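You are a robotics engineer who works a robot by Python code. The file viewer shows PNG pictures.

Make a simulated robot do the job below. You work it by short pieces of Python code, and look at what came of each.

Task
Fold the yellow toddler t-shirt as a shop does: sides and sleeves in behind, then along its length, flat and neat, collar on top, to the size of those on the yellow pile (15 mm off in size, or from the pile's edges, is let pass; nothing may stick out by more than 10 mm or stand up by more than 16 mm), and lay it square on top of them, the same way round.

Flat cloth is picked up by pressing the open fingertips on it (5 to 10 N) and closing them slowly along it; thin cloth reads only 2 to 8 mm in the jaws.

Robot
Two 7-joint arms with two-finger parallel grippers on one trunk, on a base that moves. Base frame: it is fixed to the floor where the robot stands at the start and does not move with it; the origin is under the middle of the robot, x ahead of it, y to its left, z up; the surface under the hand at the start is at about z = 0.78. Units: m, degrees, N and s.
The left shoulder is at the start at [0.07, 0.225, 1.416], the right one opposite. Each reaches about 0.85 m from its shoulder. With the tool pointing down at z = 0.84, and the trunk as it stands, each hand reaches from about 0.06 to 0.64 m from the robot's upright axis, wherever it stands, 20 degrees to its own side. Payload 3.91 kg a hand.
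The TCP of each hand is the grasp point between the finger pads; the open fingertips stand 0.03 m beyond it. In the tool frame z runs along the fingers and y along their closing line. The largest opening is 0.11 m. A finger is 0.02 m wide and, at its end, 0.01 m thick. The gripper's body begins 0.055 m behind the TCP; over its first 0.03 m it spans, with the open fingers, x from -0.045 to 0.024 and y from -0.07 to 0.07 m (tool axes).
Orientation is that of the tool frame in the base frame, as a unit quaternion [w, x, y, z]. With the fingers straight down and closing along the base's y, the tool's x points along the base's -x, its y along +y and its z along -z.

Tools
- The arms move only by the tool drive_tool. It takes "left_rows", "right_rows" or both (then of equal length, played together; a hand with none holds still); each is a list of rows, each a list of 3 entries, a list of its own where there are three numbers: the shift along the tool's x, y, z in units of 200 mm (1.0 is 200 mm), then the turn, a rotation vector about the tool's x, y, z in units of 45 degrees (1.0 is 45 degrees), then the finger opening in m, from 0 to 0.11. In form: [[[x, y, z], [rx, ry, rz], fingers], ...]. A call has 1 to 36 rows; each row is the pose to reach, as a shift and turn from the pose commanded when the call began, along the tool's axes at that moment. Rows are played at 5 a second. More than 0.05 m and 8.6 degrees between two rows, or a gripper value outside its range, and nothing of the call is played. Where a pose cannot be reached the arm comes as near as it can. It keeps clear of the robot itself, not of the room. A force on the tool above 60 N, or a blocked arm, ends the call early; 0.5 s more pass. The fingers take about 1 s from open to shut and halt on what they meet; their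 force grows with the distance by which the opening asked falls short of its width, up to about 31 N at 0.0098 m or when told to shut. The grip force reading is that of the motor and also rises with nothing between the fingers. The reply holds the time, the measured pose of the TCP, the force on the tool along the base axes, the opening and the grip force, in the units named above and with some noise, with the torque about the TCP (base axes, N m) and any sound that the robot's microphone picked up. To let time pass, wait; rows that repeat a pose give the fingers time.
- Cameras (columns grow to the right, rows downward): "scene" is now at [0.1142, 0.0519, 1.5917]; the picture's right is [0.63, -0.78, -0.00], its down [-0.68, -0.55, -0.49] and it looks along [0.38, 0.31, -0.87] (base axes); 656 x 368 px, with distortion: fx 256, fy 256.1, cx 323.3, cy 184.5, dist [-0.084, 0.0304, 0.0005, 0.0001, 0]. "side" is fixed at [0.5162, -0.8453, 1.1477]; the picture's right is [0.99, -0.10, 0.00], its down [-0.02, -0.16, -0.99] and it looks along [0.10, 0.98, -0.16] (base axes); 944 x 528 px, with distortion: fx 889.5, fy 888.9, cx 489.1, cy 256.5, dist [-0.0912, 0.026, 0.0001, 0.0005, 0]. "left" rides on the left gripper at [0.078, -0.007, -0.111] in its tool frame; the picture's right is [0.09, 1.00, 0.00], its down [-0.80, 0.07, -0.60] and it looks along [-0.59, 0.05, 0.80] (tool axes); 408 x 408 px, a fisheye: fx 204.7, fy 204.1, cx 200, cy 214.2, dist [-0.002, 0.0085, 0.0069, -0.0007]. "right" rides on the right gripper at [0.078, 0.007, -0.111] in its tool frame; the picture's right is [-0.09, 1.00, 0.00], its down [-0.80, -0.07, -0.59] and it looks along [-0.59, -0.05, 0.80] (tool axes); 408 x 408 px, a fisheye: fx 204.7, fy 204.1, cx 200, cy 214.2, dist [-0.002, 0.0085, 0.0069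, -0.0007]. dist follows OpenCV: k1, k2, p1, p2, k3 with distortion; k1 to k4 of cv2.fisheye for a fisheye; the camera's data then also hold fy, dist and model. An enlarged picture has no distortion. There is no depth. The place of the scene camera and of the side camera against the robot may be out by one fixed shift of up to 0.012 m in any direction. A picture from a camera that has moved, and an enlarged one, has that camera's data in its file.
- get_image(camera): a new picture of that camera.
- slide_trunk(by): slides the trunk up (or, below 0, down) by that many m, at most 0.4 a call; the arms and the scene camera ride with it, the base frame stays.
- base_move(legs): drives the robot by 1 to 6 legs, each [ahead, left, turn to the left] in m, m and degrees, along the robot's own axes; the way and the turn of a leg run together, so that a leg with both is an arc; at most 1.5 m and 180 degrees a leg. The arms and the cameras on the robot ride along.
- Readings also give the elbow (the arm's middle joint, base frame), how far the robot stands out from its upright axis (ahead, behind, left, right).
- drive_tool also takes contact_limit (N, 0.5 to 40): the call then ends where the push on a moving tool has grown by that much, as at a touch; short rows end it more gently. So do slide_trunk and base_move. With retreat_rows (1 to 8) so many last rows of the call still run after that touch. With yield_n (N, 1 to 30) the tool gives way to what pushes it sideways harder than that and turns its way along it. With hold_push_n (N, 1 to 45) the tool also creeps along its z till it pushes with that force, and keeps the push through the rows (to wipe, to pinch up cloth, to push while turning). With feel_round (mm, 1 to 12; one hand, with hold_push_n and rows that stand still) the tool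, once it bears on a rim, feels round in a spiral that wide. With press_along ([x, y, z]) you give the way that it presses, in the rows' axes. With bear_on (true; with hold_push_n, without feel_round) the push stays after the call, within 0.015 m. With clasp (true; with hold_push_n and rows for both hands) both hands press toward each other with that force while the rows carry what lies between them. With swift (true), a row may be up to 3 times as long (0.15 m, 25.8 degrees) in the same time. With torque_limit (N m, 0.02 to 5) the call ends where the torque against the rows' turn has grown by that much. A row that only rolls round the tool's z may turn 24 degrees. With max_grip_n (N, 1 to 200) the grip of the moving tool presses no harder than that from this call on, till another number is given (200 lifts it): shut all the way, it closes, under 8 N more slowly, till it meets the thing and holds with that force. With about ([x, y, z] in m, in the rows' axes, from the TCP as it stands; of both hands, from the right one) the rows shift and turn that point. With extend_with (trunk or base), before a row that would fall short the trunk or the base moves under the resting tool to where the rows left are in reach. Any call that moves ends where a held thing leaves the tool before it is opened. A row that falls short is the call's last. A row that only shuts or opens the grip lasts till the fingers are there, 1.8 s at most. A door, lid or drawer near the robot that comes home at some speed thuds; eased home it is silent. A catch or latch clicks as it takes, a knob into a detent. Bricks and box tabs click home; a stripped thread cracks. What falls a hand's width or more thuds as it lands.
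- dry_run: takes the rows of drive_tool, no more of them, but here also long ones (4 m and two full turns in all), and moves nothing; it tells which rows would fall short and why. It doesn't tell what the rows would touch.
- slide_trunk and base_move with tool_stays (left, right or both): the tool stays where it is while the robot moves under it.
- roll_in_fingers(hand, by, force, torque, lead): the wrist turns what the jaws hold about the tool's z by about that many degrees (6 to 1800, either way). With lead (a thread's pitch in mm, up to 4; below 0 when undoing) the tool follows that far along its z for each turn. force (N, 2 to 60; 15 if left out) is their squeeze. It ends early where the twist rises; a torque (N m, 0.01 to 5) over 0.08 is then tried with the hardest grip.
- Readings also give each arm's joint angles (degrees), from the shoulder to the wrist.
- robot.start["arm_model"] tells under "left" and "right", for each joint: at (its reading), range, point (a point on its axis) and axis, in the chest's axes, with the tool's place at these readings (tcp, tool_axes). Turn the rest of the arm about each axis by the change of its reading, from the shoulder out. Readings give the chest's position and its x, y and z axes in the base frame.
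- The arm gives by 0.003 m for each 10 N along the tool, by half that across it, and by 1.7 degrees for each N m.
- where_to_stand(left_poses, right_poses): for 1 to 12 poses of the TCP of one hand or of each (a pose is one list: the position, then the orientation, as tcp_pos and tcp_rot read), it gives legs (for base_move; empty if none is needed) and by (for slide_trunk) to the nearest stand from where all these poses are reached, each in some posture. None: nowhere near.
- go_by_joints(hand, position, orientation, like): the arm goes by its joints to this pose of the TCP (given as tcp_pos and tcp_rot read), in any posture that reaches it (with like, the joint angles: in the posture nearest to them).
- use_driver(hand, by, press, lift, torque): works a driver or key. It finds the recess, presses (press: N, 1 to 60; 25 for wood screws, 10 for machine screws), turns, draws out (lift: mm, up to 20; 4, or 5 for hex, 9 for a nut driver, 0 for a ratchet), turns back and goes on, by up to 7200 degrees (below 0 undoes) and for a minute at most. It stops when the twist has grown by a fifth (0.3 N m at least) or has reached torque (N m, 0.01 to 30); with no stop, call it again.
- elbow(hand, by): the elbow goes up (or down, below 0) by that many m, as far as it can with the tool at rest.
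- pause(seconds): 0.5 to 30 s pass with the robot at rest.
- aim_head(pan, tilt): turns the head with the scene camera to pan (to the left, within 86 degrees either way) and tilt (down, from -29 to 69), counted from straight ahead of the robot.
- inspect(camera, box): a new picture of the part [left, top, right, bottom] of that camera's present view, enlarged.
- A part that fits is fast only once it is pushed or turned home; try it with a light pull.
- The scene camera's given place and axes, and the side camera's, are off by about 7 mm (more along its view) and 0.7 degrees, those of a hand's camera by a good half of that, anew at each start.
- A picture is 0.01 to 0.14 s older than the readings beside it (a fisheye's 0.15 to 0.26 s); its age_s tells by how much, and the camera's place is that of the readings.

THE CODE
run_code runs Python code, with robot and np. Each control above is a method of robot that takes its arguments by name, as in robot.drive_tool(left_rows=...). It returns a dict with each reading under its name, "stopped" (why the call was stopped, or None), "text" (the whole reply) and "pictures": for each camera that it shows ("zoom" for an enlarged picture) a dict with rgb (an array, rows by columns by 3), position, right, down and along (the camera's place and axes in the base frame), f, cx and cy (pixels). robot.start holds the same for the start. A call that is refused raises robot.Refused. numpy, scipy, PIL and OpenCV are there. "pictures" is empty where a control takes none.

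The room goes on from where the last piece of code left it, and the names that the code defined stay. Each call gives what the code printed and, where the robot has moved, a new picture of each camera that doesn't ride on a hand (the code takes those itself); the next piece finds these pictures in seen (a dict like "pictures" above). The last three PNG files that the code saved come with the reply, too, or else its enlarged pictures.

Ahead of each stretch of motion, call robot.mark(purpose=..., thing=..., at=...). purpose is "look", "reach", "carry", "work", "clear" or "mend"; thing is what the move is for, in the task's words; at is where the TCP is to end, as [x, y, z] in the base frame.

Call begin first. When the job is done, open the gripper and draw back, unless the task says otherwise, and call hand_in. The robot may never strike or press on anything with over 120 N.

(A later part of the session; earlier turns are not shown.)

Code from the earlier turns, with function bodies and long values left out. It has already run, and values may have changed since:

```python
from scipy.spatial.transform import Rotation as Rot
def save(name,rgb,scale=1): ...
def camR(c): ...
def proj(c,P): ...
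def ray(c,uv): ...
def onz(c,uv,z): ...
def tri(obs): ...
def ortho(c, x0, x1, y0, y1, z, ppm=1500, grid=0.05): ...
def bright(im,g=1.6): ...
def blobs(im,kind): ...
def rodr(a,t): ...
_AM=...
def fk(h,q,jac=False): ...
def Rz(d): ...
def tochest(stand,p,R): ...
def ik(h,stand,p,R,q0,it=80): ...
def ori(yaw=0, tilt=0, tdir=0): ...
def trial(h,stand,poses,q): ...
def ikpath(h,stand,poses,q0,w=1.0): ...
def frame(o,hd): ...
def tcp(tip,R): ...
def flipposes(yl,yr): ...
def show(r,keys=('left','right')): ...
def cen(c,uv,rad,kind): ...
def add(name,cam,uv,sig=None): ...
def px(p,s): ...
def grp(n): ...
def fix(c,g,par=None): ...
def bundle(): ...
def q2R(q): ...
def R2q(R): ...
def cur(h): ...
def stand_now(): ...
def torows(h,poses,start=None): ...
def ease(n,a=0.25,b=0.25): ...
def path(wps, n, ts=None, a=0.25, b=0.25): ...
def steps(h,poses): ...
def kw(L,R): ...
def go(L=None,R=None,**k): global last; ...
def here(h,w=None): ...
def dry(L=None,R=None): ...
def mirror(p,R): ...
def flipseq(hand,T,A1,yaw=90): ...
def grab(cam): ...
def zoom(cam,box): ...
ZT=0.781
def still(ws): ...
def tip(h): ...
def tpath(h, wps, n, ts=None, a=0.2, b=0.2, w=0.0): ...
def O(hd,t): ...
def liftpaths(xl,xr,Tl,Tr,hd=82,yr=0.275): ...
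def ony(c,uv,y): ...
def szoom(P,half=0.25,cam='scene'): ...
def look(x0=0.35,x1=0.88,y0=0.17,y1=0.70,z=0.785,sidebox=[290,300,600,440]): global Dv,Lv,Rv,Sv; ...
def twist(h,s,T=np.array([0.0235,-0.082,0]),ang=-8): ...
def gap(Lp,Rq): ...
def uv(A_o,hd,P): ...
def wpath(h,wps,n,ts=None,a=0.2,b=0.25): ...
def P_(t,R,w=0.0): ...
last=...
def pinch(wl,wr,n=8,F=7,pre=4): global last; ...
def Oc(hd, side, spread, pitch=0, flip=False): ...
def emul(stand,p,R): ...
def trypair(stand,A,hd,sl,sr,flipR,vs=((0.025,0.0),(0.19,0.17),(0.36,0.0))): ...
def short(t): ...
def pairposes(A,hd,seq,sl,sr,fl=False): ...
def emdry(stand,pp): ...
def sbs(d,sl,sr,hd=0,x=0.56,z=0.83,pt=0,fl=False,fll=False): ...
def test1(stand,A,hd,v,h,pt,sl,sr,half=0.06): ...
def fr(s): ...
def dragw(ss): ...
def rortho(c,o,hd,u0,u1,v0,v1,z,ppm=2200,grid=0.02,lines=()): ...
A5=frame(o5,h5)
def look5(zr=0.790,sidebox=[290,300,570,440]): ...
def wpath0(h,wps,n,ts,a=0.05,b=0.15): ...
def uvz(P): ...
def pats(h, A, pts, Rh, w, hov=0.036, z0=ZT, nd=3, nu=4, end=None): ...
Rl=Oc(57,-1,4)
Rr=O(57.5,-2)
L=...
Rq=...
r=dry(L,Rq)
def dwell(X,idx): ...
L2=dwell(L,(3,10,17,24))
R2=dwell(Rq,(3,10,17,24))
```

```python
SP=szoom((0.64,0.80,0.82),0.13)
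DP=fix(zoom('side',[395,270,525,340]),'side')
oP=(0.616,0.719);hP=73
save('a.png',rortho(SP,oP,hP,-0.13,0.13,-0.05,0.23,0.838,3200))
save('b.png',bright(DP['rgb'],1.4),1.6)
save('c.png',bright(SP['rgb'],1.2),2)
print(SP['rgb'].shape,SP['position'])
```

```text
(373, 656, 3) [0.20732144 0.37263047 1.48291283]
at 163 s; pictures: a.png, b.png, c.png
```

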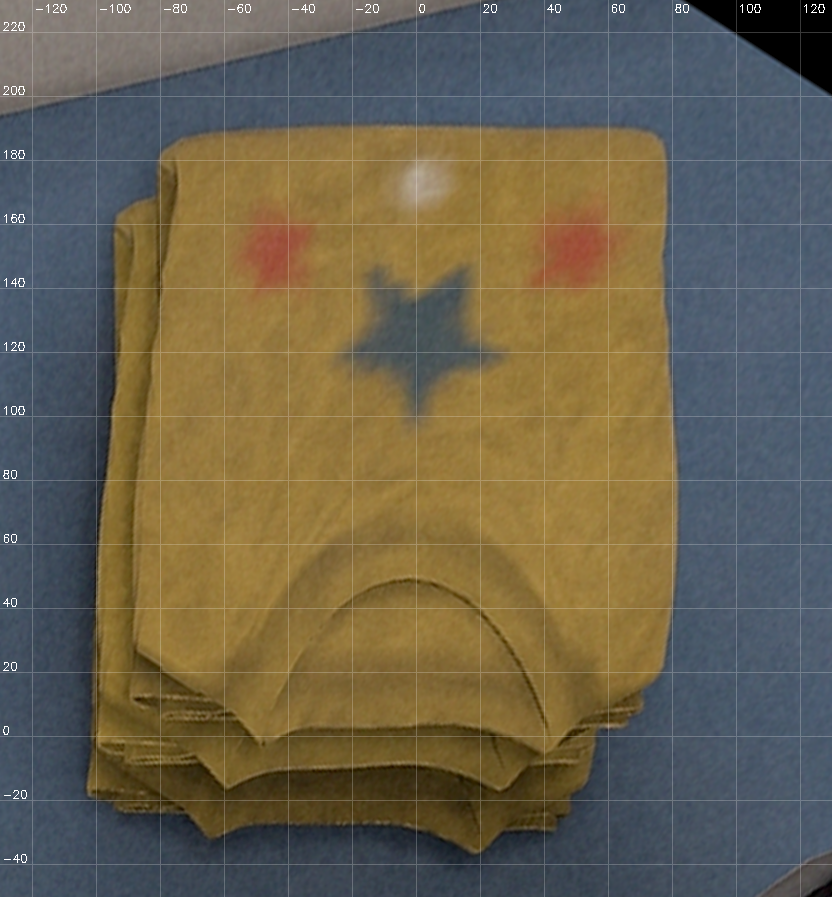

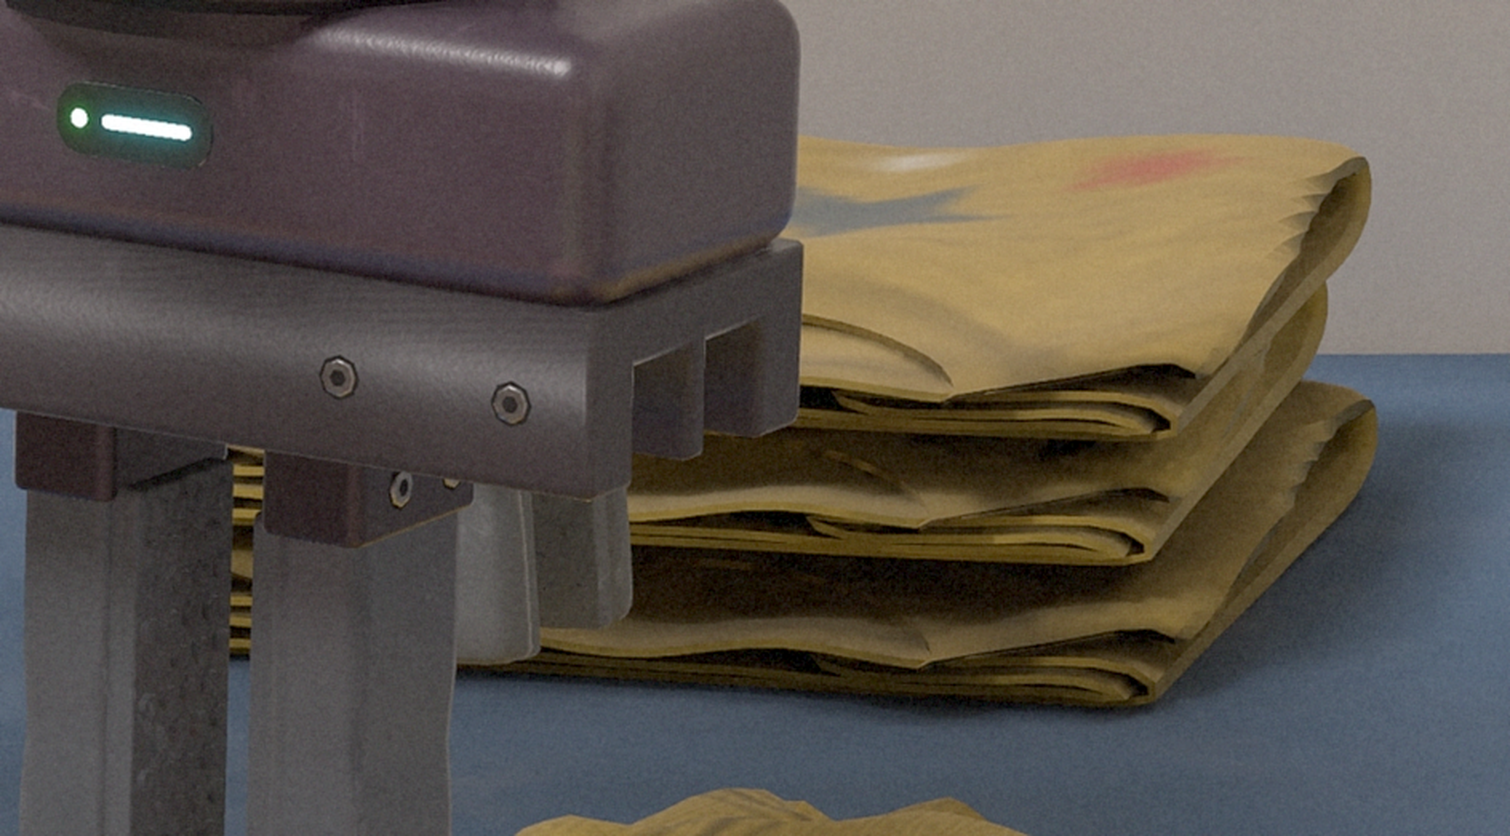

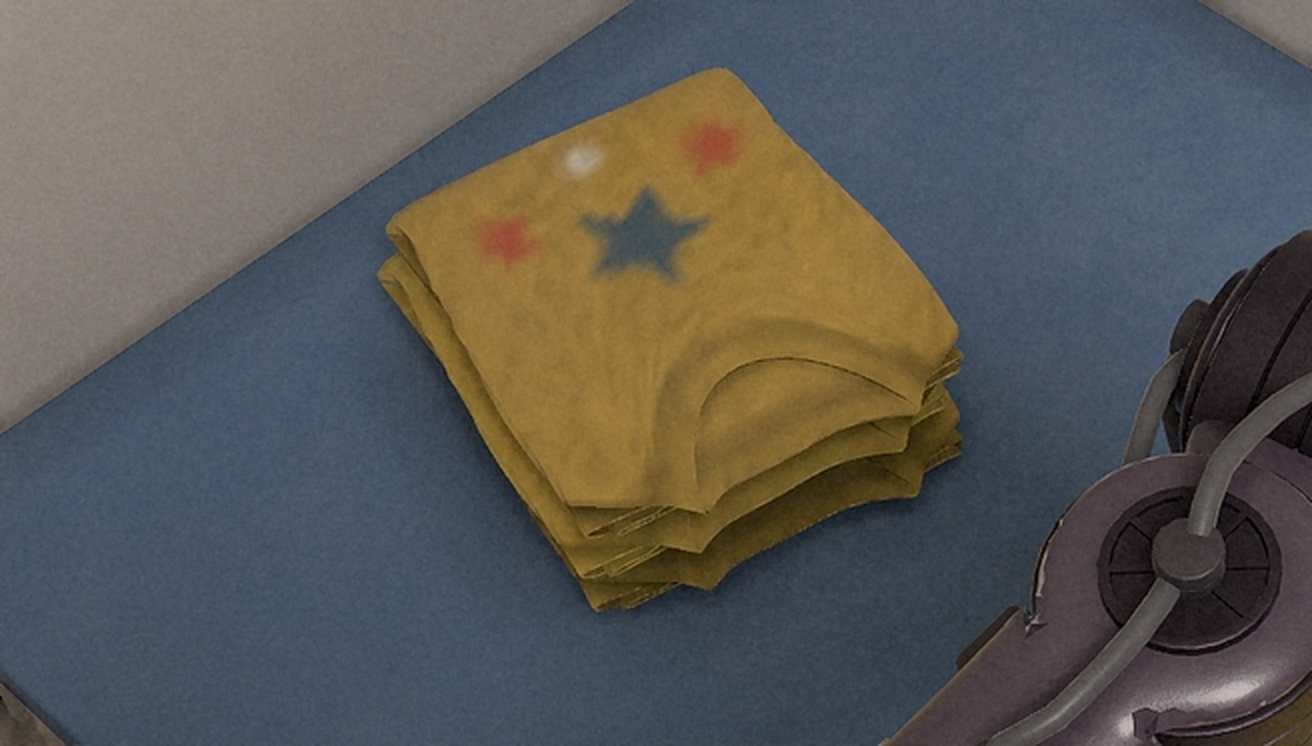

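```python
print(last['stands out'], last['trunk travel left (down, up)'])
for st in [(0.125,0.322,30,1.296),(0.11,0.32,35,1.296),(0.125,0.322,25,1.296)]:
    print(st)
    for v,h,pt in [(0.03,0.004,0),(0.10,0.08,10),(0.183,0.14,15),(0.27,0.10,15),(0.32,0.025,5),(0.37,0.012,0)]:
        print('  ',v,h,pt,test1(st,A5,57,v,h,pt,12,10,0.06)[:200])
```

```text
[0.53, 0.26, 0.28, 0.39] [-0.791, 0.149]
(0.125, 0.322, 30, 1.296)
   0.03 0.004 0 every row is in reach
   0.1 0.08 10 left hand : row 1, 2 (row 1: the arm would meet the robot's body; short by 0.098 m and 11.0 degrees; another posture of the arm reaches the last pose)
   0.183 0.14 15 left hand : row 1, 2, 3 (row 1: the arm would meet the robot's body; short by 0.091 m and 13.0 degrees; the last pose is in reach with the trunk moved by -0.3 m)
   0.27 0.1 15 every row is in reach
   0.32 0.025 5 left hand : row 2 (row 2: the arm would meet the robot's body; short by 0.034 m and 0.0 degrees; another posture of the arm reaches the last pose)
   0.37 0.012 0 left hand : row 1, 2, 3 (row 1: the arm would meet the robot's body; short by 0.04 m and 9.0 degrees; another posture of the arm reaches the last pose) || right hand : row 1, 2, 3 (row 1: joint 3 at i
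(0.11, 0.32, 35, 1.296)
   0.03 0.004 0 left hand : row 3 (row 3: the arm would meet the robot's body; short by 0.011 m and 0.0 degrees; another posture of the arm reaches the last pose)
   0.1 0.08 10 left hand : row 1 (row 1: the arm would meet the robot's body; short by 0.066 m and 8.0 degrees; another posture of the arm reaches the last pose)
   0.183 0.14 15 left hand : row 1, 2 (row 1: the arm would meet the robot's body; short by 0.076 m and 11.0 degrees; the last pose is in reach with the trunk moved by -0.3 m)
   0.27 0.1 15 left hand : row 3 (row 3: the arm would meet the robot's body; short by 0.011 m and 0.0 degrees; the last pose is in reach with the trunk moved by -0.3 m)
   0.32 0.025 5 left hand : row 1, 2, 3 (row 1: the arm would meet the robot's body; short by 0.042 m and 8.0 degrees; another posture of the arm reaches the last pose)
   0.37 0.012 0 left hand : row 1, 2, 3 (row 1: the arm would meet the robot's body; short by 0.081 m and 15.0 degrees; another posture of the arm reaches the last pose) || right hand : row 1, 2, 3 (row 1: joint 3 at
(0.125, 0.322, 25, 1.296)
   0.03 0.004 0 every row is in reach
   0.1 0.08 10 left hand : row 1, 2, 3 (row 1: the arm would meet the robot's body; short by 0.101 m and 11.0 degrees; another posture of the arm reaches the last pose)
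   0.183 0.14 15 left hand : row 1, 2, 3 (row 1: the arm would meet the robot's body; short by 0.093 m and 13.0 degrees; the last pose is in reach with the trunk moved by -0.3 m)
   0.27 0.1 15 every row is in reach
   0.32 0.025 5 left hand : row 3 (row 3: the arm would meet the robot's body; short by 0.032 m and 0.0 degrees; another posture of the arm reaches the last pose)
   0.37 0.012 0 left hand : row 1, 2, 3 (row 1: the arm would meet the robot's body; short by 0.014 m and 4.0 degrees; another posture of the arm reaches the last pose) || right hand : row 1, 2, 3 (row 1: joint 3 at
at 163 s; pictures: scene, side
```

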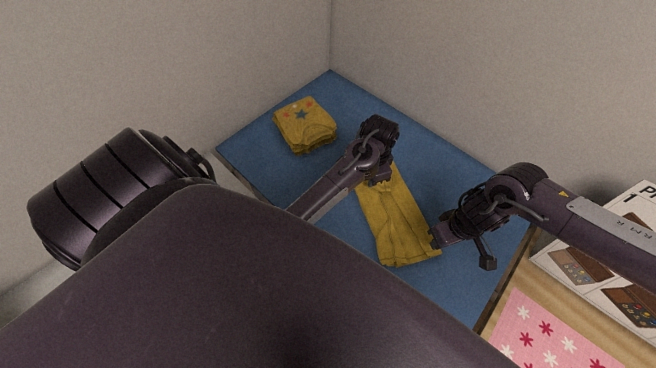

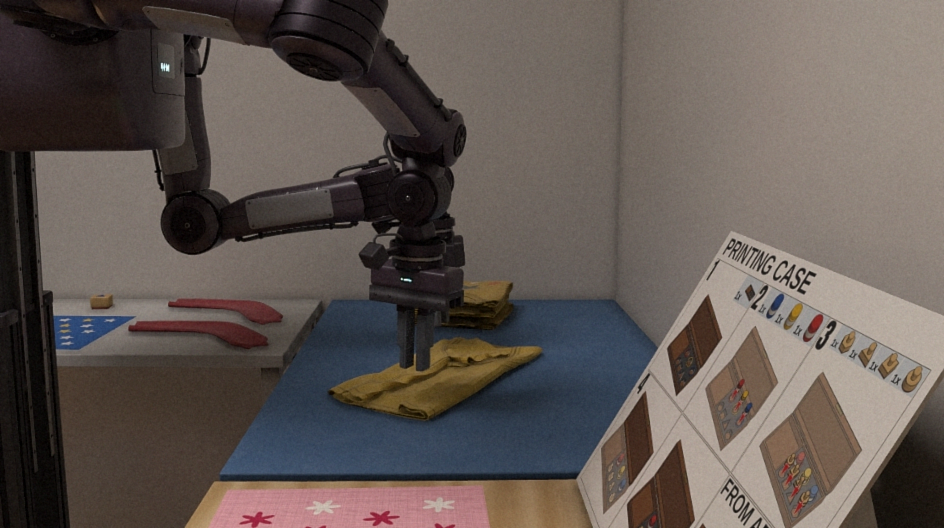

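```python
np.set_printoptions(suppress=True,linewidth=160)
print(_AM['left']['rg'].T,_AM['right']['rg'].T); print(last['left_elbow'],last['right_elbow'])
st=(0.125,0.322,30,1.296)
seq=[(0.03,0.004,3),(0.10,0.08,8),(0.183,0.14,12),(0.27,0.10,12),(0.32,0.025,5),(0.36,0.012,0),(0.36,0.004,-8)]
for h,side,sp,q0s in (('left',-1,12,[[4.5,0,-8,99,14,-100,-38],[50,10,80,90,60,-30,-100],[30,10,50,90,30,-70,-80]]),('right',1,10,[[80,20,-108,90,-68,-7,40]])):
    for q0 in q0s:
        poses=[(tcp(A5(side*0.06,v,ZT+hh),Oc(57,side,sp,pt)),Oc(57,side,sp,pt)) for v,hh,pt in seq]
        print(h,q0)
        for (q,e,a,W),s in zip(ikpath(h,st,poses,q0),seq): print('  ',s,np.round(q),round(e,3),round(a,1),'elbow',np.round(W[3],2))
```

```text
[[ -66.  -23. -147.    2.  -84. -115. -172.]
 [ 170.  147.  147.  144.   84.  115.  172.]] [[ -66.  -23. -147.    2.  -84. -115. -172.]
 [ 170.  147.  147.  144.   84.  115.  172.]]
[0.215, 0.544, 0.999] [0.454, 0.007, 1.243]
left [4.5, 0, -8, 99, 14, -100, -38]
   (0.03, 0.004, 3) [  1.  -3. -64.  90.  22. -81. -21.] 0.0 0.0 elbow [0.1  0.53 1.  ]
   (0.1, 0.08, 8) [ 10.  -0. -62. 100.  21. -92. -22.] 0.0 0.0 elbow [0.13 0.56 1.  ]
   (0.183, 0.14, 12) [ 16.  -1. -53. 102.  18. -99. -29.] 0.0 0.0 elbow [0.16 0.58 1.01]
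   (0.27, 0.1, 12) [ 15.  -5. -38.  90.  12. -89. -38.] 0.0 0.0 elbow [0.17 0.56 1.01]
   (0.32, 0.025, 5) [ 19. -12. -20.  70.  -1. -80. -40.] 0.0 0.0 elbow [0.2  0.54 1.03]
   (0.36, 0.012, 0) [ 29. -14. -10.  55. -11. -78. -38.] 0.0 0.0 elbow [0.24 0.56 1.05]
   (0.36, 0.004, -8) [ 36. -14.  -1.  42. -20. -78. -33.] 0.0 0.0 elbow [0.27 0.58 1.08]
left [50, 10, 80, 90, 60, -30, -100]
   (0.03, 0.004, 3) [  51.  -20.  144.    5.   71.   29. -164.] 0.112 42.0 elbow [0.3  0.57 1.1 ]
   (0.1, 0.08, 8) [  64.  -20.  144.    5.   81.   35. -152.] 0.117 40.8 elbow [0.33 0.59 1.16]
   (0.183, 0.14, 12) [  74.  -20.  144.    5.   81.   42. -149.] 0.114 32.7 elbow [0.35 0.6  1.2 ]
   (0.27, 0.1, 12) [  74.  -20.  138.    5.   74.   43. -151.] 0.061 25.2 elbow [0.35 0.61 1.21]
   (0.32, 0.025, 5) [  68.  -20.  117.    5.   64.   22. -151.] 0.031 11.2 elbow [0.34 0.6  1.18]
   (0.36, 0.012, 0) [  67.  -20.   95.    5.   63.    1. -142.] 0.01 3.5 elbow [0.34 0.61 1.18]
   (0.36, 0.004, -8) [  69.  -17.  129.   11.   60.   23. -163.] 0.0 0.0 elbow [0.34 0.62 1.18]
left [30, 10, 50, 90, 30, -70, -80]
   (0.03, 0.004, 3) [ -4. -11. -63.  86.  53. -77. -54.] 0.0 0.0 elbow [0.1  0.48 1.01]
   (0.1, 0.08, 8) [ 13.  -2. -69.  96.  53. -93. -47.] 0.0 0.0 elbow [0.15 0.56 1.01]
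   (0.183, 0.14, 12) [  22.    0.  -62.   99.   47. -101.  -48.] 0.0 0.0 elbow [0.18 0.59 1.02]
   (0.27, 0.1, 12) [ 17.  -7. -42.  88.  36. -89. -58.] 0.0 0.0 elbow [0.18 0.56 1.02]
   (0.32, 0.025, 5) [ 19. -15. -20.  69.  15. -79. -55.] 0.0 0.0 elbow [0.21 0.53 1.03]
   (0.36, 0.012, 0) [ 28. -16.  -9.  55.   1. -78. -49.] 0.0 0.0 elbow [0.25 0.55 1.05]
   (0.36, 0.004, -8) [ 35. -16.  -1.  44. -10. -79. -43.] 0.0 0.0 elbow [0.27 0.57 1.07]
right [80, 20, -108, 90, -68, -7, 40]
   (0.03, 0.004, 3) [  71.   64. -113.  107.  -48.   -9.    9.] 0.0 0.0 elbow [ 0.55 -0.    1.24]
   (0.1, 0.08, 8) [  79.   63. -106.  109.  -56.   -6.   15.] 0.0 0.0 elbow [0.55 0.01 1.26]
   (0.183, 0.14, 12) [  86.   55. -102.  103.  -61.   -0.   19.] 0.0 0.0 elbow [0.58 0.05 1.28]
   (0.27, 0.1, 12) [  82.   37. -103.   79.  -57.    4.   15.] 0.0 0.0 elbow [0.59 0.14 1.26]
   (0.32, 0.025, 5) [  76.   12. -112.   40.  -57.   19.    7.] 0.0 0.0 elbow [0.57 0.26 1.22]
   (0.36, 0.012, 0) [  72.   -6. -144.   14.  -42.   49.   24.] 0.009 3.1 elbow [0.51 0.33 1.19]
   (0.36, 0.004, -8) [  73.   -7. -144.   15.  -46.   48.   23.] 0.025 8.7 elbow [0.51 0.34 1.19]
at 163 s; pictures: none, as the robot has not moved
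```

```python
AP=frame(oP,hP)
def ikrep(st,A,hd,seq,z0,ql,qr,half=0.06,sl=12,sr=10):
    for h,side,sp,q0 in (('left',-1,sl,ql),('right',1,sr,qr)):
        poses=[(tcp(A(side*half,v,z0+hh),Oc(hd,side,sp,pt)),Oc(hd,side,sp,pt)) for v,hh,pt in seq]
        print(h)
        for (q,e,a,W),s in zip(ikpath(h,st,poses,q0),seq): print('  ',s,np.round(q),round(e,3),round(a,1),'elbow',np.round(W[3],2),'wrist',np.round(W[5],2))
seq=[(0.03,0.004,3),(0.183,0.14,12),(0.32,0.025,5),(0.36,0.012,0),(0.35,0.004,-8)]
for st in [(0.125,0.322,30,1.296),(0.125,0.322,40,1.296)]:
    print(st);ikrep(st,A5,57,seq,ZT,[70,30,-110,90,-60,-7,100],[80,20,-108,90,-68,-7,40])
st=(0.14,0.33,52,1.296);print(st)
ikrep(st,AP,73,[(0.17,0.19,45),(0.10,0.12,45),(0.03,0.015,40),(-0.01,0.02,30)],0.838,[70,30,-110,90,-60,-7,100],[80,20,-108,90,-68,-7,40])
```

```text
(0.125, 0.322, 30, 1.296)
left
   (0.03, 0.004, 3) [  61.   -7. -108.   84.  -62.  -35.  113.] 0.0 0.0 elbow [0.32 0.63 1.15] wrist [0.41 0.35 1.  ]
   (0.183, 0.14, 12) [  87.    3. -105.   95.  -70.  -20.  117.] 0.0 0.0 elbow [0.33 0.69 1.28] wrist [0.47 0.45 1.13]
   (0.32, 0.025, 5) [  76.    6. -110.   62.  -52.   -6.   83.] 0.0 0.0 elbow [0.32 0.7  1.22] wrist [0.56 0.59 1.02]
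   (0.36, 0.012, 0) [  73.    1. -110.   43.  -53.    6.   74.] 0.0 0.0 elbow [0.33 0.68 1.21] wrist [0.59 0.63 1.01]
   (0.35, 0.004, -8) [  71.   -5. -113.   29.  -55.   20.   70.] 0.0 0.0 elbow [0.34 0.65 1.2 ] wrist [0.61 0.65 1.  ]
right
   (0.03, 0.004, 3) [  71.   64. -113.  107.  -48.   -9.    9.] 0.0 0.0 elbow [ 0.55 -0.    1.24] wrist [0.58 0.24 1.  ]
   (0.183, 0.14, 12) [  87.   54. -103.  103.  -60.   -0.   19.] 0.0 0.0 elbow [0.58 0.05 1.28] wrist [0.64 0.34 1.13]
   (0.32, 0.025, 5) [  77.   12. -114.   40.  -56.   20.    9.] 0.0 0.0 elbow [0.57 0.26 1.22] wrist [0.73 0.47 1.02]
   (0.36, 0.012, 0) [  72.   -6. -144.   14.  -42.   49.   24.] 0.009 3.1 elbow [0.51 0.33 1.19] wrist [0.75 0.51 1.01]
   (0.35, 0.004, -8) [  73.   -6. -144.   16.  -47.   49.   23.] 0.021 7.5 elbow [0.51 0.34 1.19] wrist [0.74 0.51 1.01]
(0.125, 0.322, 40, 1.296)
left
   (0.03, 0.004, 3) [  55.  -14. -105.   77.  -63.  -37.  101.] 0.0 0.0 elbow [0.27 0.61 1.13] wrist [0.41 0.35 1.  ]
   (0.183, 0.14, 12) [  83.   -7. -100.   86.  -72.  -22.  107.] 0.0 0.0 elbow [0.29 0.68 1.26] wrist [0.47 0.45 1.13]
   (0.32, 0.025, 5) [  71.  -10. -105.   44.  -56.   -6.   71.] 0.0 0.0 elbow [0.29 0.66 1.2 ] wrist [0.56 0.59 1.02]
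   (0.36, 0.012, 0) [  76.  -20. -140.   30.  -37.   30.   90.] 0.003 0.8 elbow [0.31 0.62 1.22] wrist [0.59 0.64 1.01]
   (0.35, 0.004, -8) [  74.  -20. -144.   26.  -32.   40.   94.] 0.008 2.5 elbow [0.31 0.62 1.21] wrist [0.59 0.65 1.  ]
right
   (0.03, 0.004, 3) [  68.   79. -114.  112.  -43.  -11.    8.] 0.0 0.0 elbow [0.56 0.01 1.26] wrist [0.58 0.24 1.  ]
   (0.183, 0.14, 12) [  85.   72. -102.  111.  -60.   -3.   19.] 0.0 0.0 elbow [0.59 0.05 1.28] wrist [0.64 0.34 1.13]
   (0.32, 0.025, 5) [  74.   33. -104.   58.  -58.    9.   10.] 0.0 0.0 elbow [0.61 0.24 1.22] wrist [0.73 0.47 1.02]
   (0.36, 0.012, 0) [  75.   10. -125.   24.  -56.   35.   11.] 0.0 0.0 elbow [0.56 0.34 1.21] wrist [0.77 0.52 1.01]
   (0.35, 0.004, -8) [  72.    3. -144.   16.  -50.   53.   21.] 0.005 2.0 elbow [0.54 0.37 1.19] wrist [0.77 0.53 1.  ]
(0.14, 0.33, 52, 1.296)
left
   (0.17, 0.19, 45) [  91.   -1. -105.   54.  -53.  -29.   67.] 0.0 0.0 elbow [0.21 0.74 1.3 ] wrist [0.52 0.77 1.18]
   (0.1, 0.12, 45) [  84.    0. -106.   64.  -53.  -41.   74.] 0.0 0.0 elbow [0.2  0.74 1.26] wrist [0.5  0.7  1.11]
   (0.03, 0.015, 40) [  72.   -3. -108.   62.  -47.  -45.   73.] 0.0 0.0 elbow [0.21 0.72 1.2 ] wrist [0.48 0.65 1.02]
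   (-0.01, 0.02, 30) [  71.   -1. -100.   66.  -56.  -41.   76.] 0.0 0.0 elbow [0.2  0.73 1.2 ] wrist [0.48 0.64 1.04]
right
   (0.17, 0.19, 45) [  89.   27. -103.   55.  -32.   10.   10.] 0.0 0.0 elbow [0.63 0.38 1.29] wrist [0.71 0.71 1.18]
   (0.1, 0.12, 45) [  82.   40. -104.   73.  -25.    1.    8.] 0.0 0.0 elbow [0.65 0.32 1.26] wrist [0.69 0.64 1.11]
   (0.03, 0.015, 40) [  72.   44. -106.   76.  -19.   -1.    5.] 0.0 0.0 elbow [0.65 0.29 1.22] wrist [0.68 0.59 1.02]
   (-0.01, 0.02, 30) [  76.   46. -105.   80.  -33.   -1.    8.] 0.0 0.0 elbow [0.65 0.28 1.24] wrist [0.68 0.58 1.05]
at 163 s; pictures: none, as the robot has not moved
```

```python
for st in [(0.13,0.325,38,1.22)]:
    print(st);ikrep(st,A5,57,seq,ZT,[70,0,-110,90,-60,-7,100],[80,20,-108,90,-68,-7,40])
st=(0.14,0.33,52,1.22);print(st)
ikrep(st,AP,73,[(0.17,0.19,45),(0.10,0.12,45),(0.03,0.015,40),(-0.01,0.02,30),(0.03,0.015,15),(0.15,0.015,40)],0.838,[70,0,-110,90,-60,-7,100],[80,20,-108,90,-68,-7,40])
print(last['text'])
```

```text
(0.13, 0.325, 38, 1.22)
left
   (0.03, 0.004, 3) [  72.  -16. -106.   90.  -70.  -26.  122.] 0.0 0.0 elbow [0.32 0.63 1.13] wrist [0.41 0.35 1.  ]
   (0.183, 0.14, 12) [ 100.   -6. -102.   95.  -71.   -7.  119.] 0.0 0.0 elbow [0.31 0.68 1.27] wrist [0.47 0.45 1.13]
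   (0.32, 0.025, 5) [  85.   -3. -109.   63.  -58.   -0.   86.] 0.0 0.0 elbow [0.3  0.7  1.19] wrist [0.56 0.59 1.02]
   (0.36, 0.012, 0) [  82.   -8. -111.   44.  -58.   12.   76.] 0.0 0.0 elbow [0.31 0.67 1.17] wrist [0.59 0.63 1.01]
   (0.35, 0.004, -8) [  80.  -13. -116.   33.  -59.   26.   73.] 0.0 0.0 elbow [0.32 0.65 1.16] wrist [0.61 0.65 1.  ]
right
   (0.03, 0.004, 3) [  76.   85. -109.  123.  -57.   -9.   13.] 0.0 0.0 elbow [ 0.54 -0.02  1.2 ] wrist [0.58 0.24 1.  ]
   (0.183, 0.14, 12) [  97.   71. -101.  115.  -70.    4.   25.] 0.0 0.0 elbow [0.58 0.04 1.23] wrist [0.64 0.34 1.13]
   (0.32, 0.025, 5) [  85.   35. -108.   68.  -62.   12.   16.] 0.0 0.0 elbow [0.62 0.22 1.19] wrist [0.73 0.47 1.02]
   (0.36, 0.012, 0) [  84.   17. -117.   41.  -65.   27.   11.] 0.0 0.0 elbow [0.59 0.31 1.18] wrist [0.77 0.52 1.01]
   (0.35, 0.004, -8) [  83.    4. -140.   25.  -62.   51.   14.] 0.0 0.0 elbow [0.56 0.36 1.17] wrist [0.78 0.54 1.  ]
(0.14, 0.33, 52, 1.22)
left
   (0.17, 0.19, 45) [  99.    0. -101.   55.  -61.  -26.   68.] 0.0 0.0 elbow [0.2  0.74 1.26] wrist [0.52 0.77 1.18]
   (0.1, 0.12, 45) [  93.    1. -103.   69.  -63.  -36.   79.] 0.0 0.0 elbow [0.2  0.75 1.23] wrist [0.5  0.7  1.11]
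   (0.03, 0.015, 40) [  82.   -1. -105.   71.  -60.  -43.   84.] 0.0 0.0 elbow [0.21 0.74 1.17] wrist [0.48 0.65 1.02]
   (-0.01, 0.02, 30) [  82.   -0. -100.   74.  -67.  -35.   88.] 0.0 0.0 elbow [0.21 0.74 1.18] wrist [0.48 0.64 1.04]
   (0.03, 0.015, 15) [ 83.  -1. -97.  57. -65. -13.  75.] 0.0 0.0 elbow [0.21 0.74 1.18] wrist [0.51 0.73 1.06]
   (0.15, 0.015, 40) [  82.   -3. -108.   47.  -46.  -28.   64.] 0.0 0.0 elbow [0.22 0.73 1.17] wrist [0.52 0.76 1.02]
right
   (0.17, 0.19, 45) [  96.   29. -101.   57.  -40.   11.   11.] 0.0 0.0 elbow [0.63 0.38 1.25] wrist [0.71 0.71 1.18]
   (0.1, 0.12, 45) [  90.   43. -101.   78.  -33.    1.   11.] 0.0 0.0 elbow [0.65 0.31 1.22] wrist [0.69 0.64 1.11]
   (0.03, 0.015, 40) [  81.   49. -104.   85.  -27.   -3.    8.] 0.0 0.0 elbow [0.66 0.27 1.18] wrist [0.68 0.59 1.02]
   (-0.01, 0.02, 30) [  84.   51. -103.   88.  -41.   -1.   12.] 0.0 0.0 elbow [0.66 0.27 1.2 ] wrist [0.68 0.58 1.05]
   (0.03, 0.015, 15) [  88.   29. -106.   59.  -58.   14.   12.] 0.0 0.0 elbow [0.63 0.38 1.21] wrist [0.7  0.67 1.06]
   (0.15, 0.015, 40) [  79.   24. -102.   47.  -31.   10.    5.] 0.0 0.0 elbow [0.61 0.4  1.16] wrist [0.71 0.7  1.02]
time: 163.3
left_tcp_pos: [0.5814, 0.5057, 0.8705]
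left_tcp_rot: [0.033, 0.284, 0.958, -0.009]
left_contact_force: [-0.3, 0.5, -1.9]
left_torque: [-0.07, -0.17, 0.1]
left_width: 0.0142
left_grasp_force: 0.0
left_joint angles: [4.5, 0.2, -8.0, 98.9, 13.7, -99.8, -38.5]
left_elbow: [0.215, 0.544, 0.999]
right_tcp_pos: [0.5421, 0.262, 0.8705]
right_tcp_rot: [-0.008, -0.479, 0.878, 0.016]
right_contact_force: [-0.3, -1.4, -0.4]
right_torque: [0.24, 0.0, -0.02]
right_width: 0.0127
right_grasp_force: 0.0
right_joint angles: [80.5, 20.8, -108.1, 89.7, -67.8, -7.0, 101.4]
right_elbow: [0.454, 0.007, 1.243]
left joints allow a turn about the tool's z of: [140.0, 0.0]
right joints allow a turn about the tool's z of: [80.0, -290.0]
trunk travel left (down, up): [-0.791, 0.149]
robot x, y, heading: [0.1013, 0.3184, -0.0]
stands out: [0.53, 0.26, 0.28, 0.39]
chest position: [0.1065, 0.3209, 1.2962]
chest axes: [[1.0, 0.0011, -0.0037], [-0.0011, 1.0, -0.0003], [0.0037, 0.0003, 1.0]]
head pan, tilt: [39.0, 60.2]
at 163 s; pictures: none, as the robot has not moved
```

```python
robot.mark(purpose='reach',thing='hem of the yellow t-shirt',at=[float(x) for x in A5(-0.058,0.036,ZT+0.034)])
last=robot.elbow(hand='left',by=0.22);show(last);print(last['left_elbow'],last['text'][:300])
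```

```text
t 164.8 stopped: None
left pos [0.5818 0.5057 0.8707] rot [ 0.033  0.284  0.958 -0.008] F [0.6, 0.3, -0.7] w 0.0142 g 0.0 q [14.9, 10.5, -28.6, 90.8, 73.4, -107.1, -78.5]
right pos [0.5423 0.2621 0.8699] rot [-0.008 -0.479  0.878  0.016] F [0.5, -0.3, -1.0] w 0.0127 g 0.0 q [80.4, 20.8, -108.1, 89.7, -67.8, -7.1, 101.4]
base [0.1013, 0.3184, -0.0] chest [0.1072, 0.3209, 1.2961]
[0.265, 0.591, 1.014] time: 164.8
left_tcp_pos: [0.5818, 0.5057, 0.8707]
left_tcp_rot: [0.033, 0.284, 0.958, -0.008]
left_contact_force: [0.6, 0.3, -0.7]
left_torque: [0.06, -0.07, 0.04]
left_width: 0.0142
left_grasp_force: 0.0
left_joint angles: [14.9, 10.5, -28.6, 90.8, 73.4, -107.1, -78.5]
left_elbow: [0.265, 0.591, 1
at 165 s; pictures: scene, side
```

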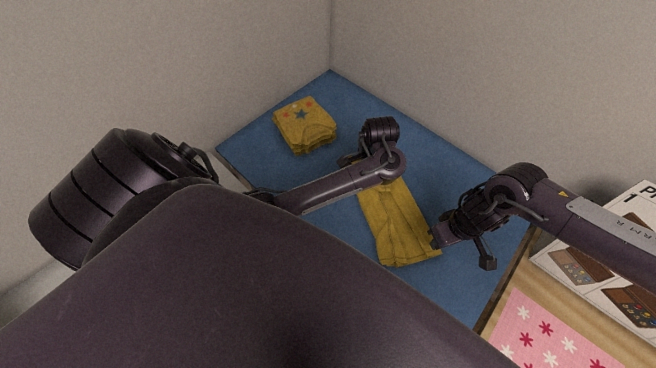

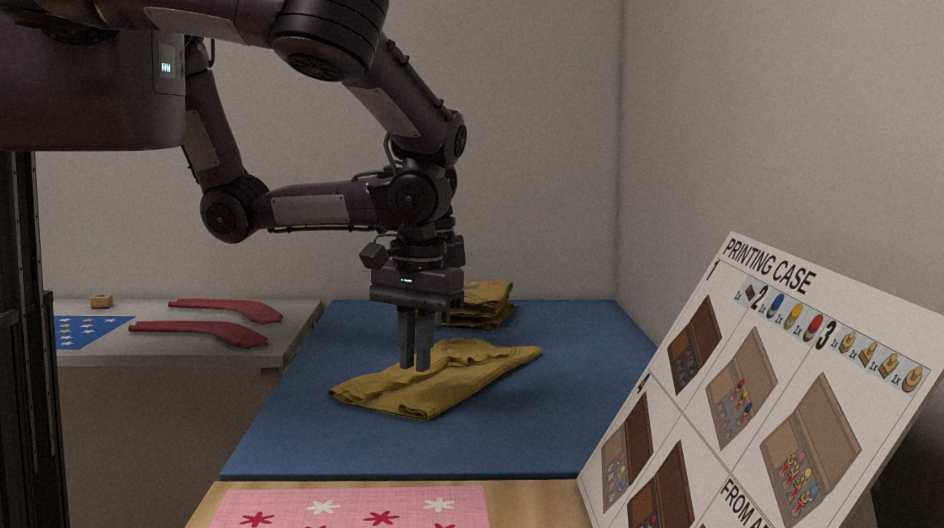

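```python
def jpath(h,st,q0,q1,n=11):
    for s in np.linspace(0,1,n):
        q=np.array(q0)*(1-s)+np.array(q1)*s;p,R,pts=fk(h,q);Q=Rz(st[2]);o=np.array([st[0],st[1],st[3]])
        t=Q@(p+0.03*R[:,2])+o;cam=Q@(p+R@np.array([0.09,0,-0.11]))+o
        print(round(s,1),'tip',np.round(t,3),'cam',np.round(cam,2),'elbow',np.round(Q@pts[3]+o,2))
st=(0.13,0.325,38,1.296)
Rl=Oc(57,-1,12,3);pl=tcp(A5(-0.075,0.04,ZT+0.07),Rl)
q1=ikpath('left',st,[(pl,Rl)],[70,-5,-106,90,-65,-25,115])[0][0];print(q1)
jpath('left',st,last['left_joint angles'],q1)
st0=stand_now();Rl0=Oc(57,-1,12,3);pl0=tcp(A5(-0.09,0.14,ZT+0.08),Rl0)
q2=ikpath('left',st0,[(pl0,Rl0)],[70,20,-106,90,-65,-25,125])[0][0];print(q2)
jpath('left',st0,last['left_joint angles'],q2)
```

```text
[  70.36291984  -12.14436634 -106.09754348   91.93462962  -69.24788072  -28.3094698   119.67445195]
0.0 tip [0.393 0.76  0.845] cam [0.29 0.75 0.98] elbow [0.09 0.63 1.02]
0.1 tip [0.463 0.754 0.882] cam [0.36 0.72 1.01] elbow [0.12 0.64 1.02]
0.2 tip [0.541 0.728 0.929] cam [0.42 0.68 1.03] elbow [0.15 0.64 1.03]
0.3 tip [0.613 0.674 0.98 ] cam [0.47 0.63 1.05] elbow [0.18 0.65 1.05]
0.4 tip [0.668 0.592 1.024] cam [0.51 0.57 1.06] elbow [0.2  0.65 1.06]
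0.5 tip [0.693 0.492 1.05 ] cam [0.53 0.5  1.06] elbow [0.22 0.65 1.08]
0.6 tip [0.684 0.391 1.049] cam [0.52 0.43 1.05] elbow [0.25 0.65 1.1 ]
0.7 tip [0.643 0.311 1.017] cam [0.49 0.38 1.03] elbow [0.26 0.65 1.12]
0.8 tip [0.58  0.272 0.962] cam [0.45 0.36 1.  ] elbow [0.28 0.65 1.15]
0.9 tip [0.51  0.285 0.899] cam [0.39 0.37 0.98] elbow [0.3  0.65 1.17]
1.0 tip [0.446 0.349 0.851] cam [0.34 0.41 0.97] elbow [0.31 0.64 1.2 ]
[  75.91721468   43.87284234 -105.88855921  118.02152349  -62.92253981  -30.2855065   125.12806393]
0.0 tip [0.583 0.502 0.845] cam [0.5  0.56 0.98] elbow [0.27 0.59 1.02]
0.1 tip [0.643 0.499 0.895] cam [0.53 0.53 1.02] elbow [0.29 0.6  1.03]
0.2 tip [0.694 0.475 0.951] cam [0.56 0.5  1.04] elbow [0.32 0.62 1.05]
0.3 tip [0.728 0.432 1.001] cam [0.57 0.46 1.06] elbow [0.34 0.63 1.06]
0.4 tip [0.739 0.377 1.035] cam [0.58 0.43 1.06] elbow [0.36 0.65 1.09]
0.5 tip [0.726 0.323 1.044] cam [0.58 0.4  1.05] elbow [0.37 0.66 1.11]
0.6 tip [0.694 0.285 1.026] cam [0.56 0.38 1.03] elbow [0.39 0.68 1.14]
0.7 tip [0.65  0.275 0.985] cam [0.52 0.38 1.  ] elbow [0.39 0.69 1.16]
0.8 tip [0.598 0.299 0.935] cam [0.48 0.41 0.98] elbow [0.4  0.71 1.19]
0.9 tip [0.543 0.357 0.889] cam [0.43 0.45 0.97] elbow [0.4  0.72 1.21]
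1.0 tip [0.488 0.441 0.861] cam [0.39 0.5  0.98] elbow [0.39 0.74 1.24]
at 165 s; pictures: none, as the robot has not moved
```

```python
Rl=Oc(57,-1,14,5);pl=tcp(A5(-0.10,0.15,ZT+0.085),Rl)
q1=ikpath('left',st,[(pl,Rl)],[70,-5,-100,90,-65,-25,105])[0][0];print(q1)
jpath('left',st,last['left_joint angles'],q1)
```

```text
[  75.05362798    3.61295636 -103.42205371   95.95333211  -64.62953193  -25.3863811   106.17421698]
0.0 tip [0.393 0.76  0.845] cam [0.29 0.75 0.98] elbow [0.09 0.63 1.02]
0.1 tip [0.458 0.77  0.887] cam [0.35 0.74 1.01] elbow [0.12 0.65 1.03]
0.2 tip [0.531 0.761 0.938] cam [0.41 0.71 1.04] elbow [0.14 0.66 1.04]
0.3 tip [0.602 0.724 0.991] cam [0.46 0.68 1.05] elbow [0.16 0.67 1.05]
0.4 tip [0.659 0.66  1.035] cam [0.5  0.63 1.07] elbow [0.19 0.68 1.07]
0.5 tip [0.691 0.576 1.059] cam [0.53 0.58 1.07] elbow [0.21 0.69 1.09]
0.6 tip [0.694 0.491 1.055] cam [0.53 0.53 1.06] elbow [0.22 0.7  1.11]
0.7 tip [0.668 0.422 1.022] cam [0.52 0.49 1.03] elbow [0.24 0.7  1.14]
0.8 tip [0.619 0.389 0.968] cam [0.48 0.47 1.  ] elbow [0.25 0.71 1.16]
0.9 tip [0.555 0.4   0.91 ] cam [0.43 0.48 0.98] elbow [0.26 0.72 1.19]
1.0 tip [0.485 0.455 0.866] cam [0.38 0.51 0.98] elbow [0.27 0.72 1.22]
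at 165 s; pictures: none, as the robot has not moved
```

```python
last=robot.base_move(legs=[[0.029,0.0,38]],tool_stays='right');show(last);print(last['text'][:200]);print(last['stands out'])
```

```text
t 170.5 stopped: None
left pos [0.3978 0.7668 0.871 ] rot [ 0.033 -0.038  0.999  0.003] F [-0.3, -0.3, 0.6] w 0.0142 g 0.1 q [15.0, 10.3, -28.4, 90.5, 73.1, -107.0, -78.5]
right pos [0.5419 0.2575 0.87  ] rot [-0.009 -0.475  0.88   0.018] F [1.3, -1.3, 0.2] w 0.0127 g 0.1 q [75.0, 81.2, -112.3, 125.1, -58.4, -20.3, 108.7]
base [0.1285, 0.326, 37.3] chest [0.1324, 0.3306, 1.2961]
time: 170.5
left_tcp_pos: [0.3978, 0.7668, 0.871]
left_tcp_rot: [0.033, -0.038, 0.999, 0.003]
left_contact_force: [-0.3, -0.3, 0.6]
left_torque: [0.16, -0.03, 0.0]
left_width: 0.0142
left_grasp_force:
[0.53, 0.26, 0.34, 0.59]
at 171 s; pictures: scene, side
```

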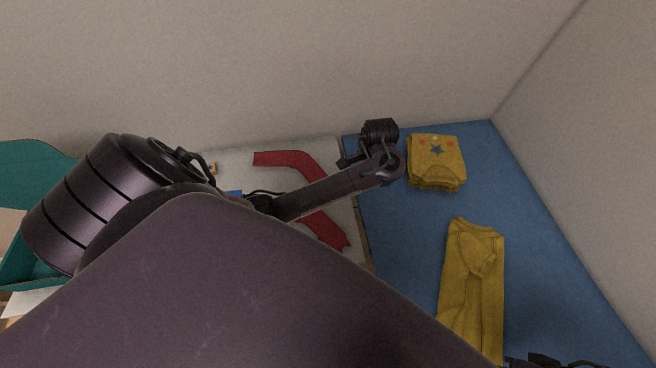

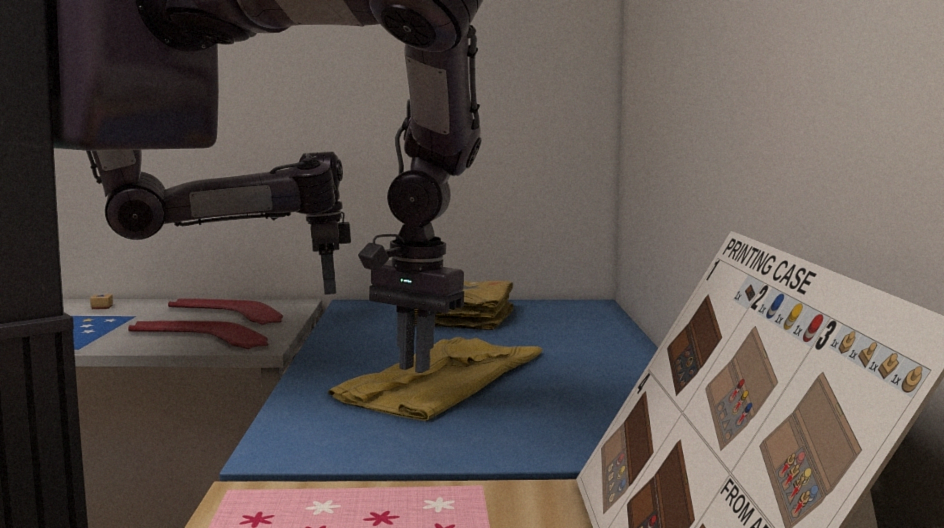

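```python
st=stand_now()
Rl=Oc(75,-1,6,5);Rr=Oc(57,1,10,2)
L=wpath('left',[(np.array([0.415,0.72,0.895]),Oc(88,-1,5,3),0.025),(np.array([0.46,0.62,0.915]),Rl,0.04)],14,None)
Rq=wpath('right',[(A5(0.085,0.027,ZT+0.06),Rr,0.04)],14,None)
r=dry(L,Rq)
if 'every row' in r['text']:
    go(L,Rq)
Rl=Oc(57,-1,14,5);pl=tcp(A5(-0.10,0.12,ZT+0.12),Rl)
q1=ikpath('left',st,[(pl,Rl)],[75,0,-103,95,-65,-25,108])[0][0];print(q1)
jpath('left',st,last['left_joint angles'],q1,6)
```

```text
steps (np.float64(0.017), np.float64(1.9)) (np.float64(0.0032), np.float64(7.7)) | left hand would fall short: row 8, 9, 10, 11, 12, 13, 14 (row 8: the arm would meet the robot's body; short by 0.012 m and 2.0 degrees; another posture of the arm reaches the last pose; with extend_with the robot looks for a place from which the rows are in reach)
[  82.07504791   -0.15447868 -104.61866139  102.81789224  -67.43213275  -22.26089208  119.01451466]
0.0 tip [0.402 0.763 0.844] cam [0.3  0.75 0.98] elbow [0.1  0.64 1.02]
0.2 tip [0.556 0.757 0.961] cam [0.42 0.71 1.05] elbow [0.16 0.66 1.04]
0.4 tip [0.683 0.631 1.086] cam [0.52 0.61 1.1 ] elbow [0.21 0.69 1.08]
0.6 tip [0.697 0.435 1.116] cam [0.54 0.48 1.1 ] elbow [0.25 0.7  1.13]
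0.8 tip [0.601 0.333 1.016] cam [0.47 0.43 1.04] elbow [0.28 0.71 1.19]
1.0 tip [0.468 0.43  0.901] cam [0.36 0.49 1.01] elbow [0.3  0.71 1.25]
at 171 s; pictures: scene, side
```

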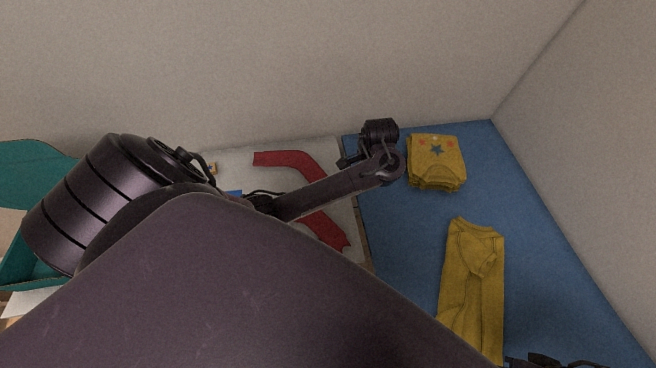

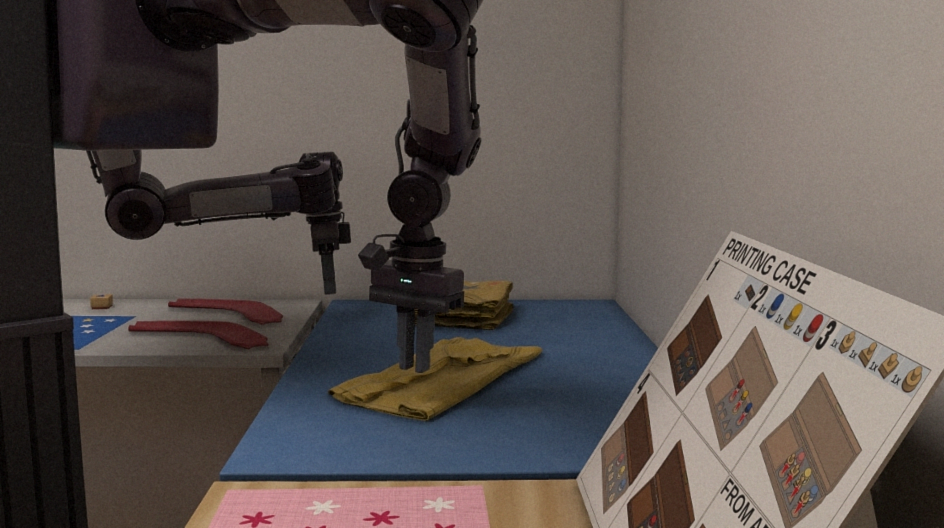

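```python
q0=np.array(last['left_joint angles']);Q=Rz(st[2]);o=np.array([st[0],st[1],st[3]])
p,R,_=fk('left',q0*0.78+q1*0.22);Rm=Q@R
L=wpath('left',[(np.array([0.56,0.68,0.955]),Rm,0.04)],14,None)
r=dry(L,Rq)
if 'every row' in r['text']:
    go(L,Rq)
    jpath('left',st,last['left_joint angles'],q1,6)
```

```text
steps (np.float64(0.0181), np.float64(2.7)) (np.float64(0.0032), np.float64(7.7)) | every row is in reach
t 174.4 stopped: None
left pos [0.5488 0.6676 0.9797] rot [ 0.199 -0.004  0.956  0.216] F [-1.7, -0.1, -2.2] w 0.0391 g 0.1 q [35.8, 9.0, -65.9, 93.7, 66.2, -93.4, -39.0]
right pos [0.5759 0.2488 0.8707] rot [-0.041  0.955 -0.282 -0.077] F [-0.2, -1.3, 0.7] w 0.0398 g 0.1 q [74.9, 85.4, -110.0, 117.9, -55.2, -7.4, 7.5]
base [0.1285, 0.326, 37.2] chest [0.1331, 0.3301, 1.2963]
0.0 tip [0.56  0.676 0.958] cam [0.42 0.62 1.04] elbow [0.18 0.68 1.06]
0.2 tip [0.651 0.612 1.048] cam [0.49 0.58 1.07] elbow [0.21 0.69 1.09]
0.4 tip [0.692 0.486 1.094] cam [0.53 0.5  1.08] elbow [0.24 0.7  1.12]
0.6 tip [0.659 0.368 1.061] cam [0.51 0.44 1.05] elbow [0.27 0.71 1.16]
0.8 tip [0.572 0.339 0.972] cam [0.44 0.44 1.01] elbow [0.28 0.71 1.21]
1.0 tip [0.468 0.43  0.901] cam [0.36 0.49 1.01] elbow [0.3  0.71 1.25]
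at 174 s; pictures: scene, side
```

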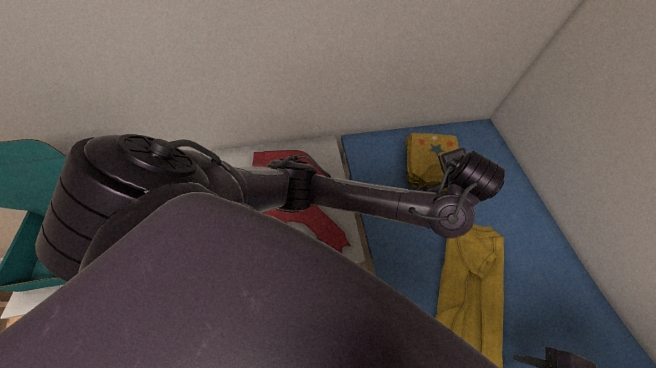

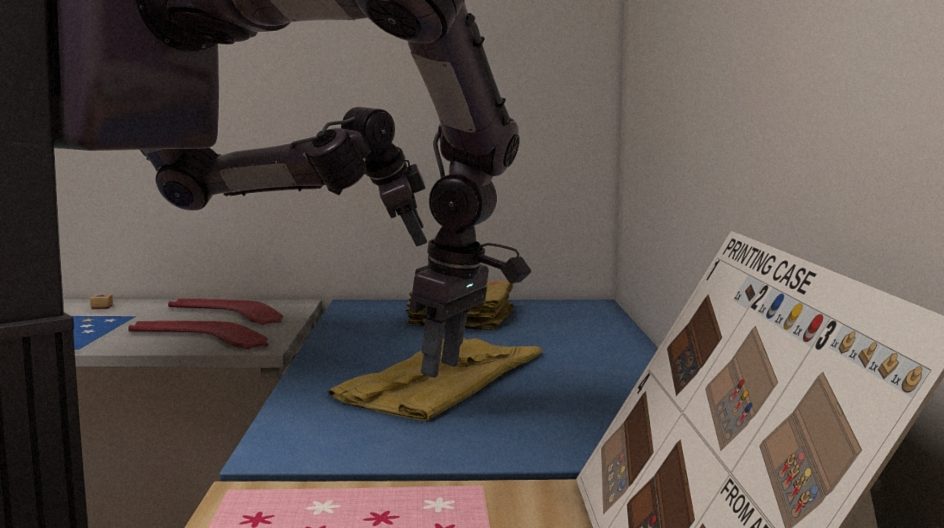

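```python
Rl=Oc(57,-1,12,10);pl=tcp(A5(-0.095,0.19,ZT+0.12),Rl)
q1=ikpath('left',st,[(pl,Rl)],[78,5,-103,95,-62,-25,102])[0][0];print(q1)
jpath('left',st,last['left_joint angles'],q1,6)
def quat(R):
    x,y,z,w=Rot.from_matrix(R).as_quat();return [float(w),float(x),float(y),float(z)]
try:
    last=robot.go_by_joints(hand='left',position=[float(x) for x in pl],orientation=quat(Rl),like=[float(x) for x in q1]);show(last);print(last['left_elbow'])
    last=robot.aim_head(pan=2,tilt=62)
except robot.Refused as e: print('refused',e)
```

```text
[  84.51507098    1.17175996 -105.63636928   95.72240833  -67.29947017  -20.67167642  111.22827006]
0.0 tip [0.56  0.676 0.958] cam [0.42 0.62 1.04] elbow [0.18 0.68 1.06]
0.2 tip [0.653 0.623 1.044] cam [0.49 0.59 1.07] elbow [0.21 0.7  1.09]
0.4 tip [0.702 0.51  1.084] cam [0.54 0.53 1.07] elbow [0.24 0.71 1.13]
0.6 tip [0.682 0.406 1.048] cam [0.53 0.48 1.04] elbow [0.27 0.71 1.17]
0.8 tip [0.609 0.391 0.961] cam [0.48 0.48 1.01] elbow [0.28 0.72 1.22]
1.0 tip [0.511 0.486 0.901] cam [0.4  0.53 1.02] elbow [0.3  0.72 1.26]
t 179.3 stopped: None
left pos [0.5026 0.4852 0.93  ] rot [0.126 0.291 0.947 0.055] F [-0.6, -0.5, -0.2] w 0.0391 g 0.1 q [84.8, 0.6, -105.6, 96.2, -67.6, -21.2, 112.0]
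right pos [0.576  0.2488 0.8707] rot [-0.041  0.955 -0.282 -0.077] F [-0.2, -1.7, -0.5] w 0.0398 g 0.2 q [74.9, 85.4, -110.0, 117.9, -55.2, -7.4, 7.6]
base [0.1285, 0.326, 37.2] chest [0.1336, 0.3298, 1.2966]
[0.294, 0.719, 1.264]
at 181 s; pictures: scene, side
```

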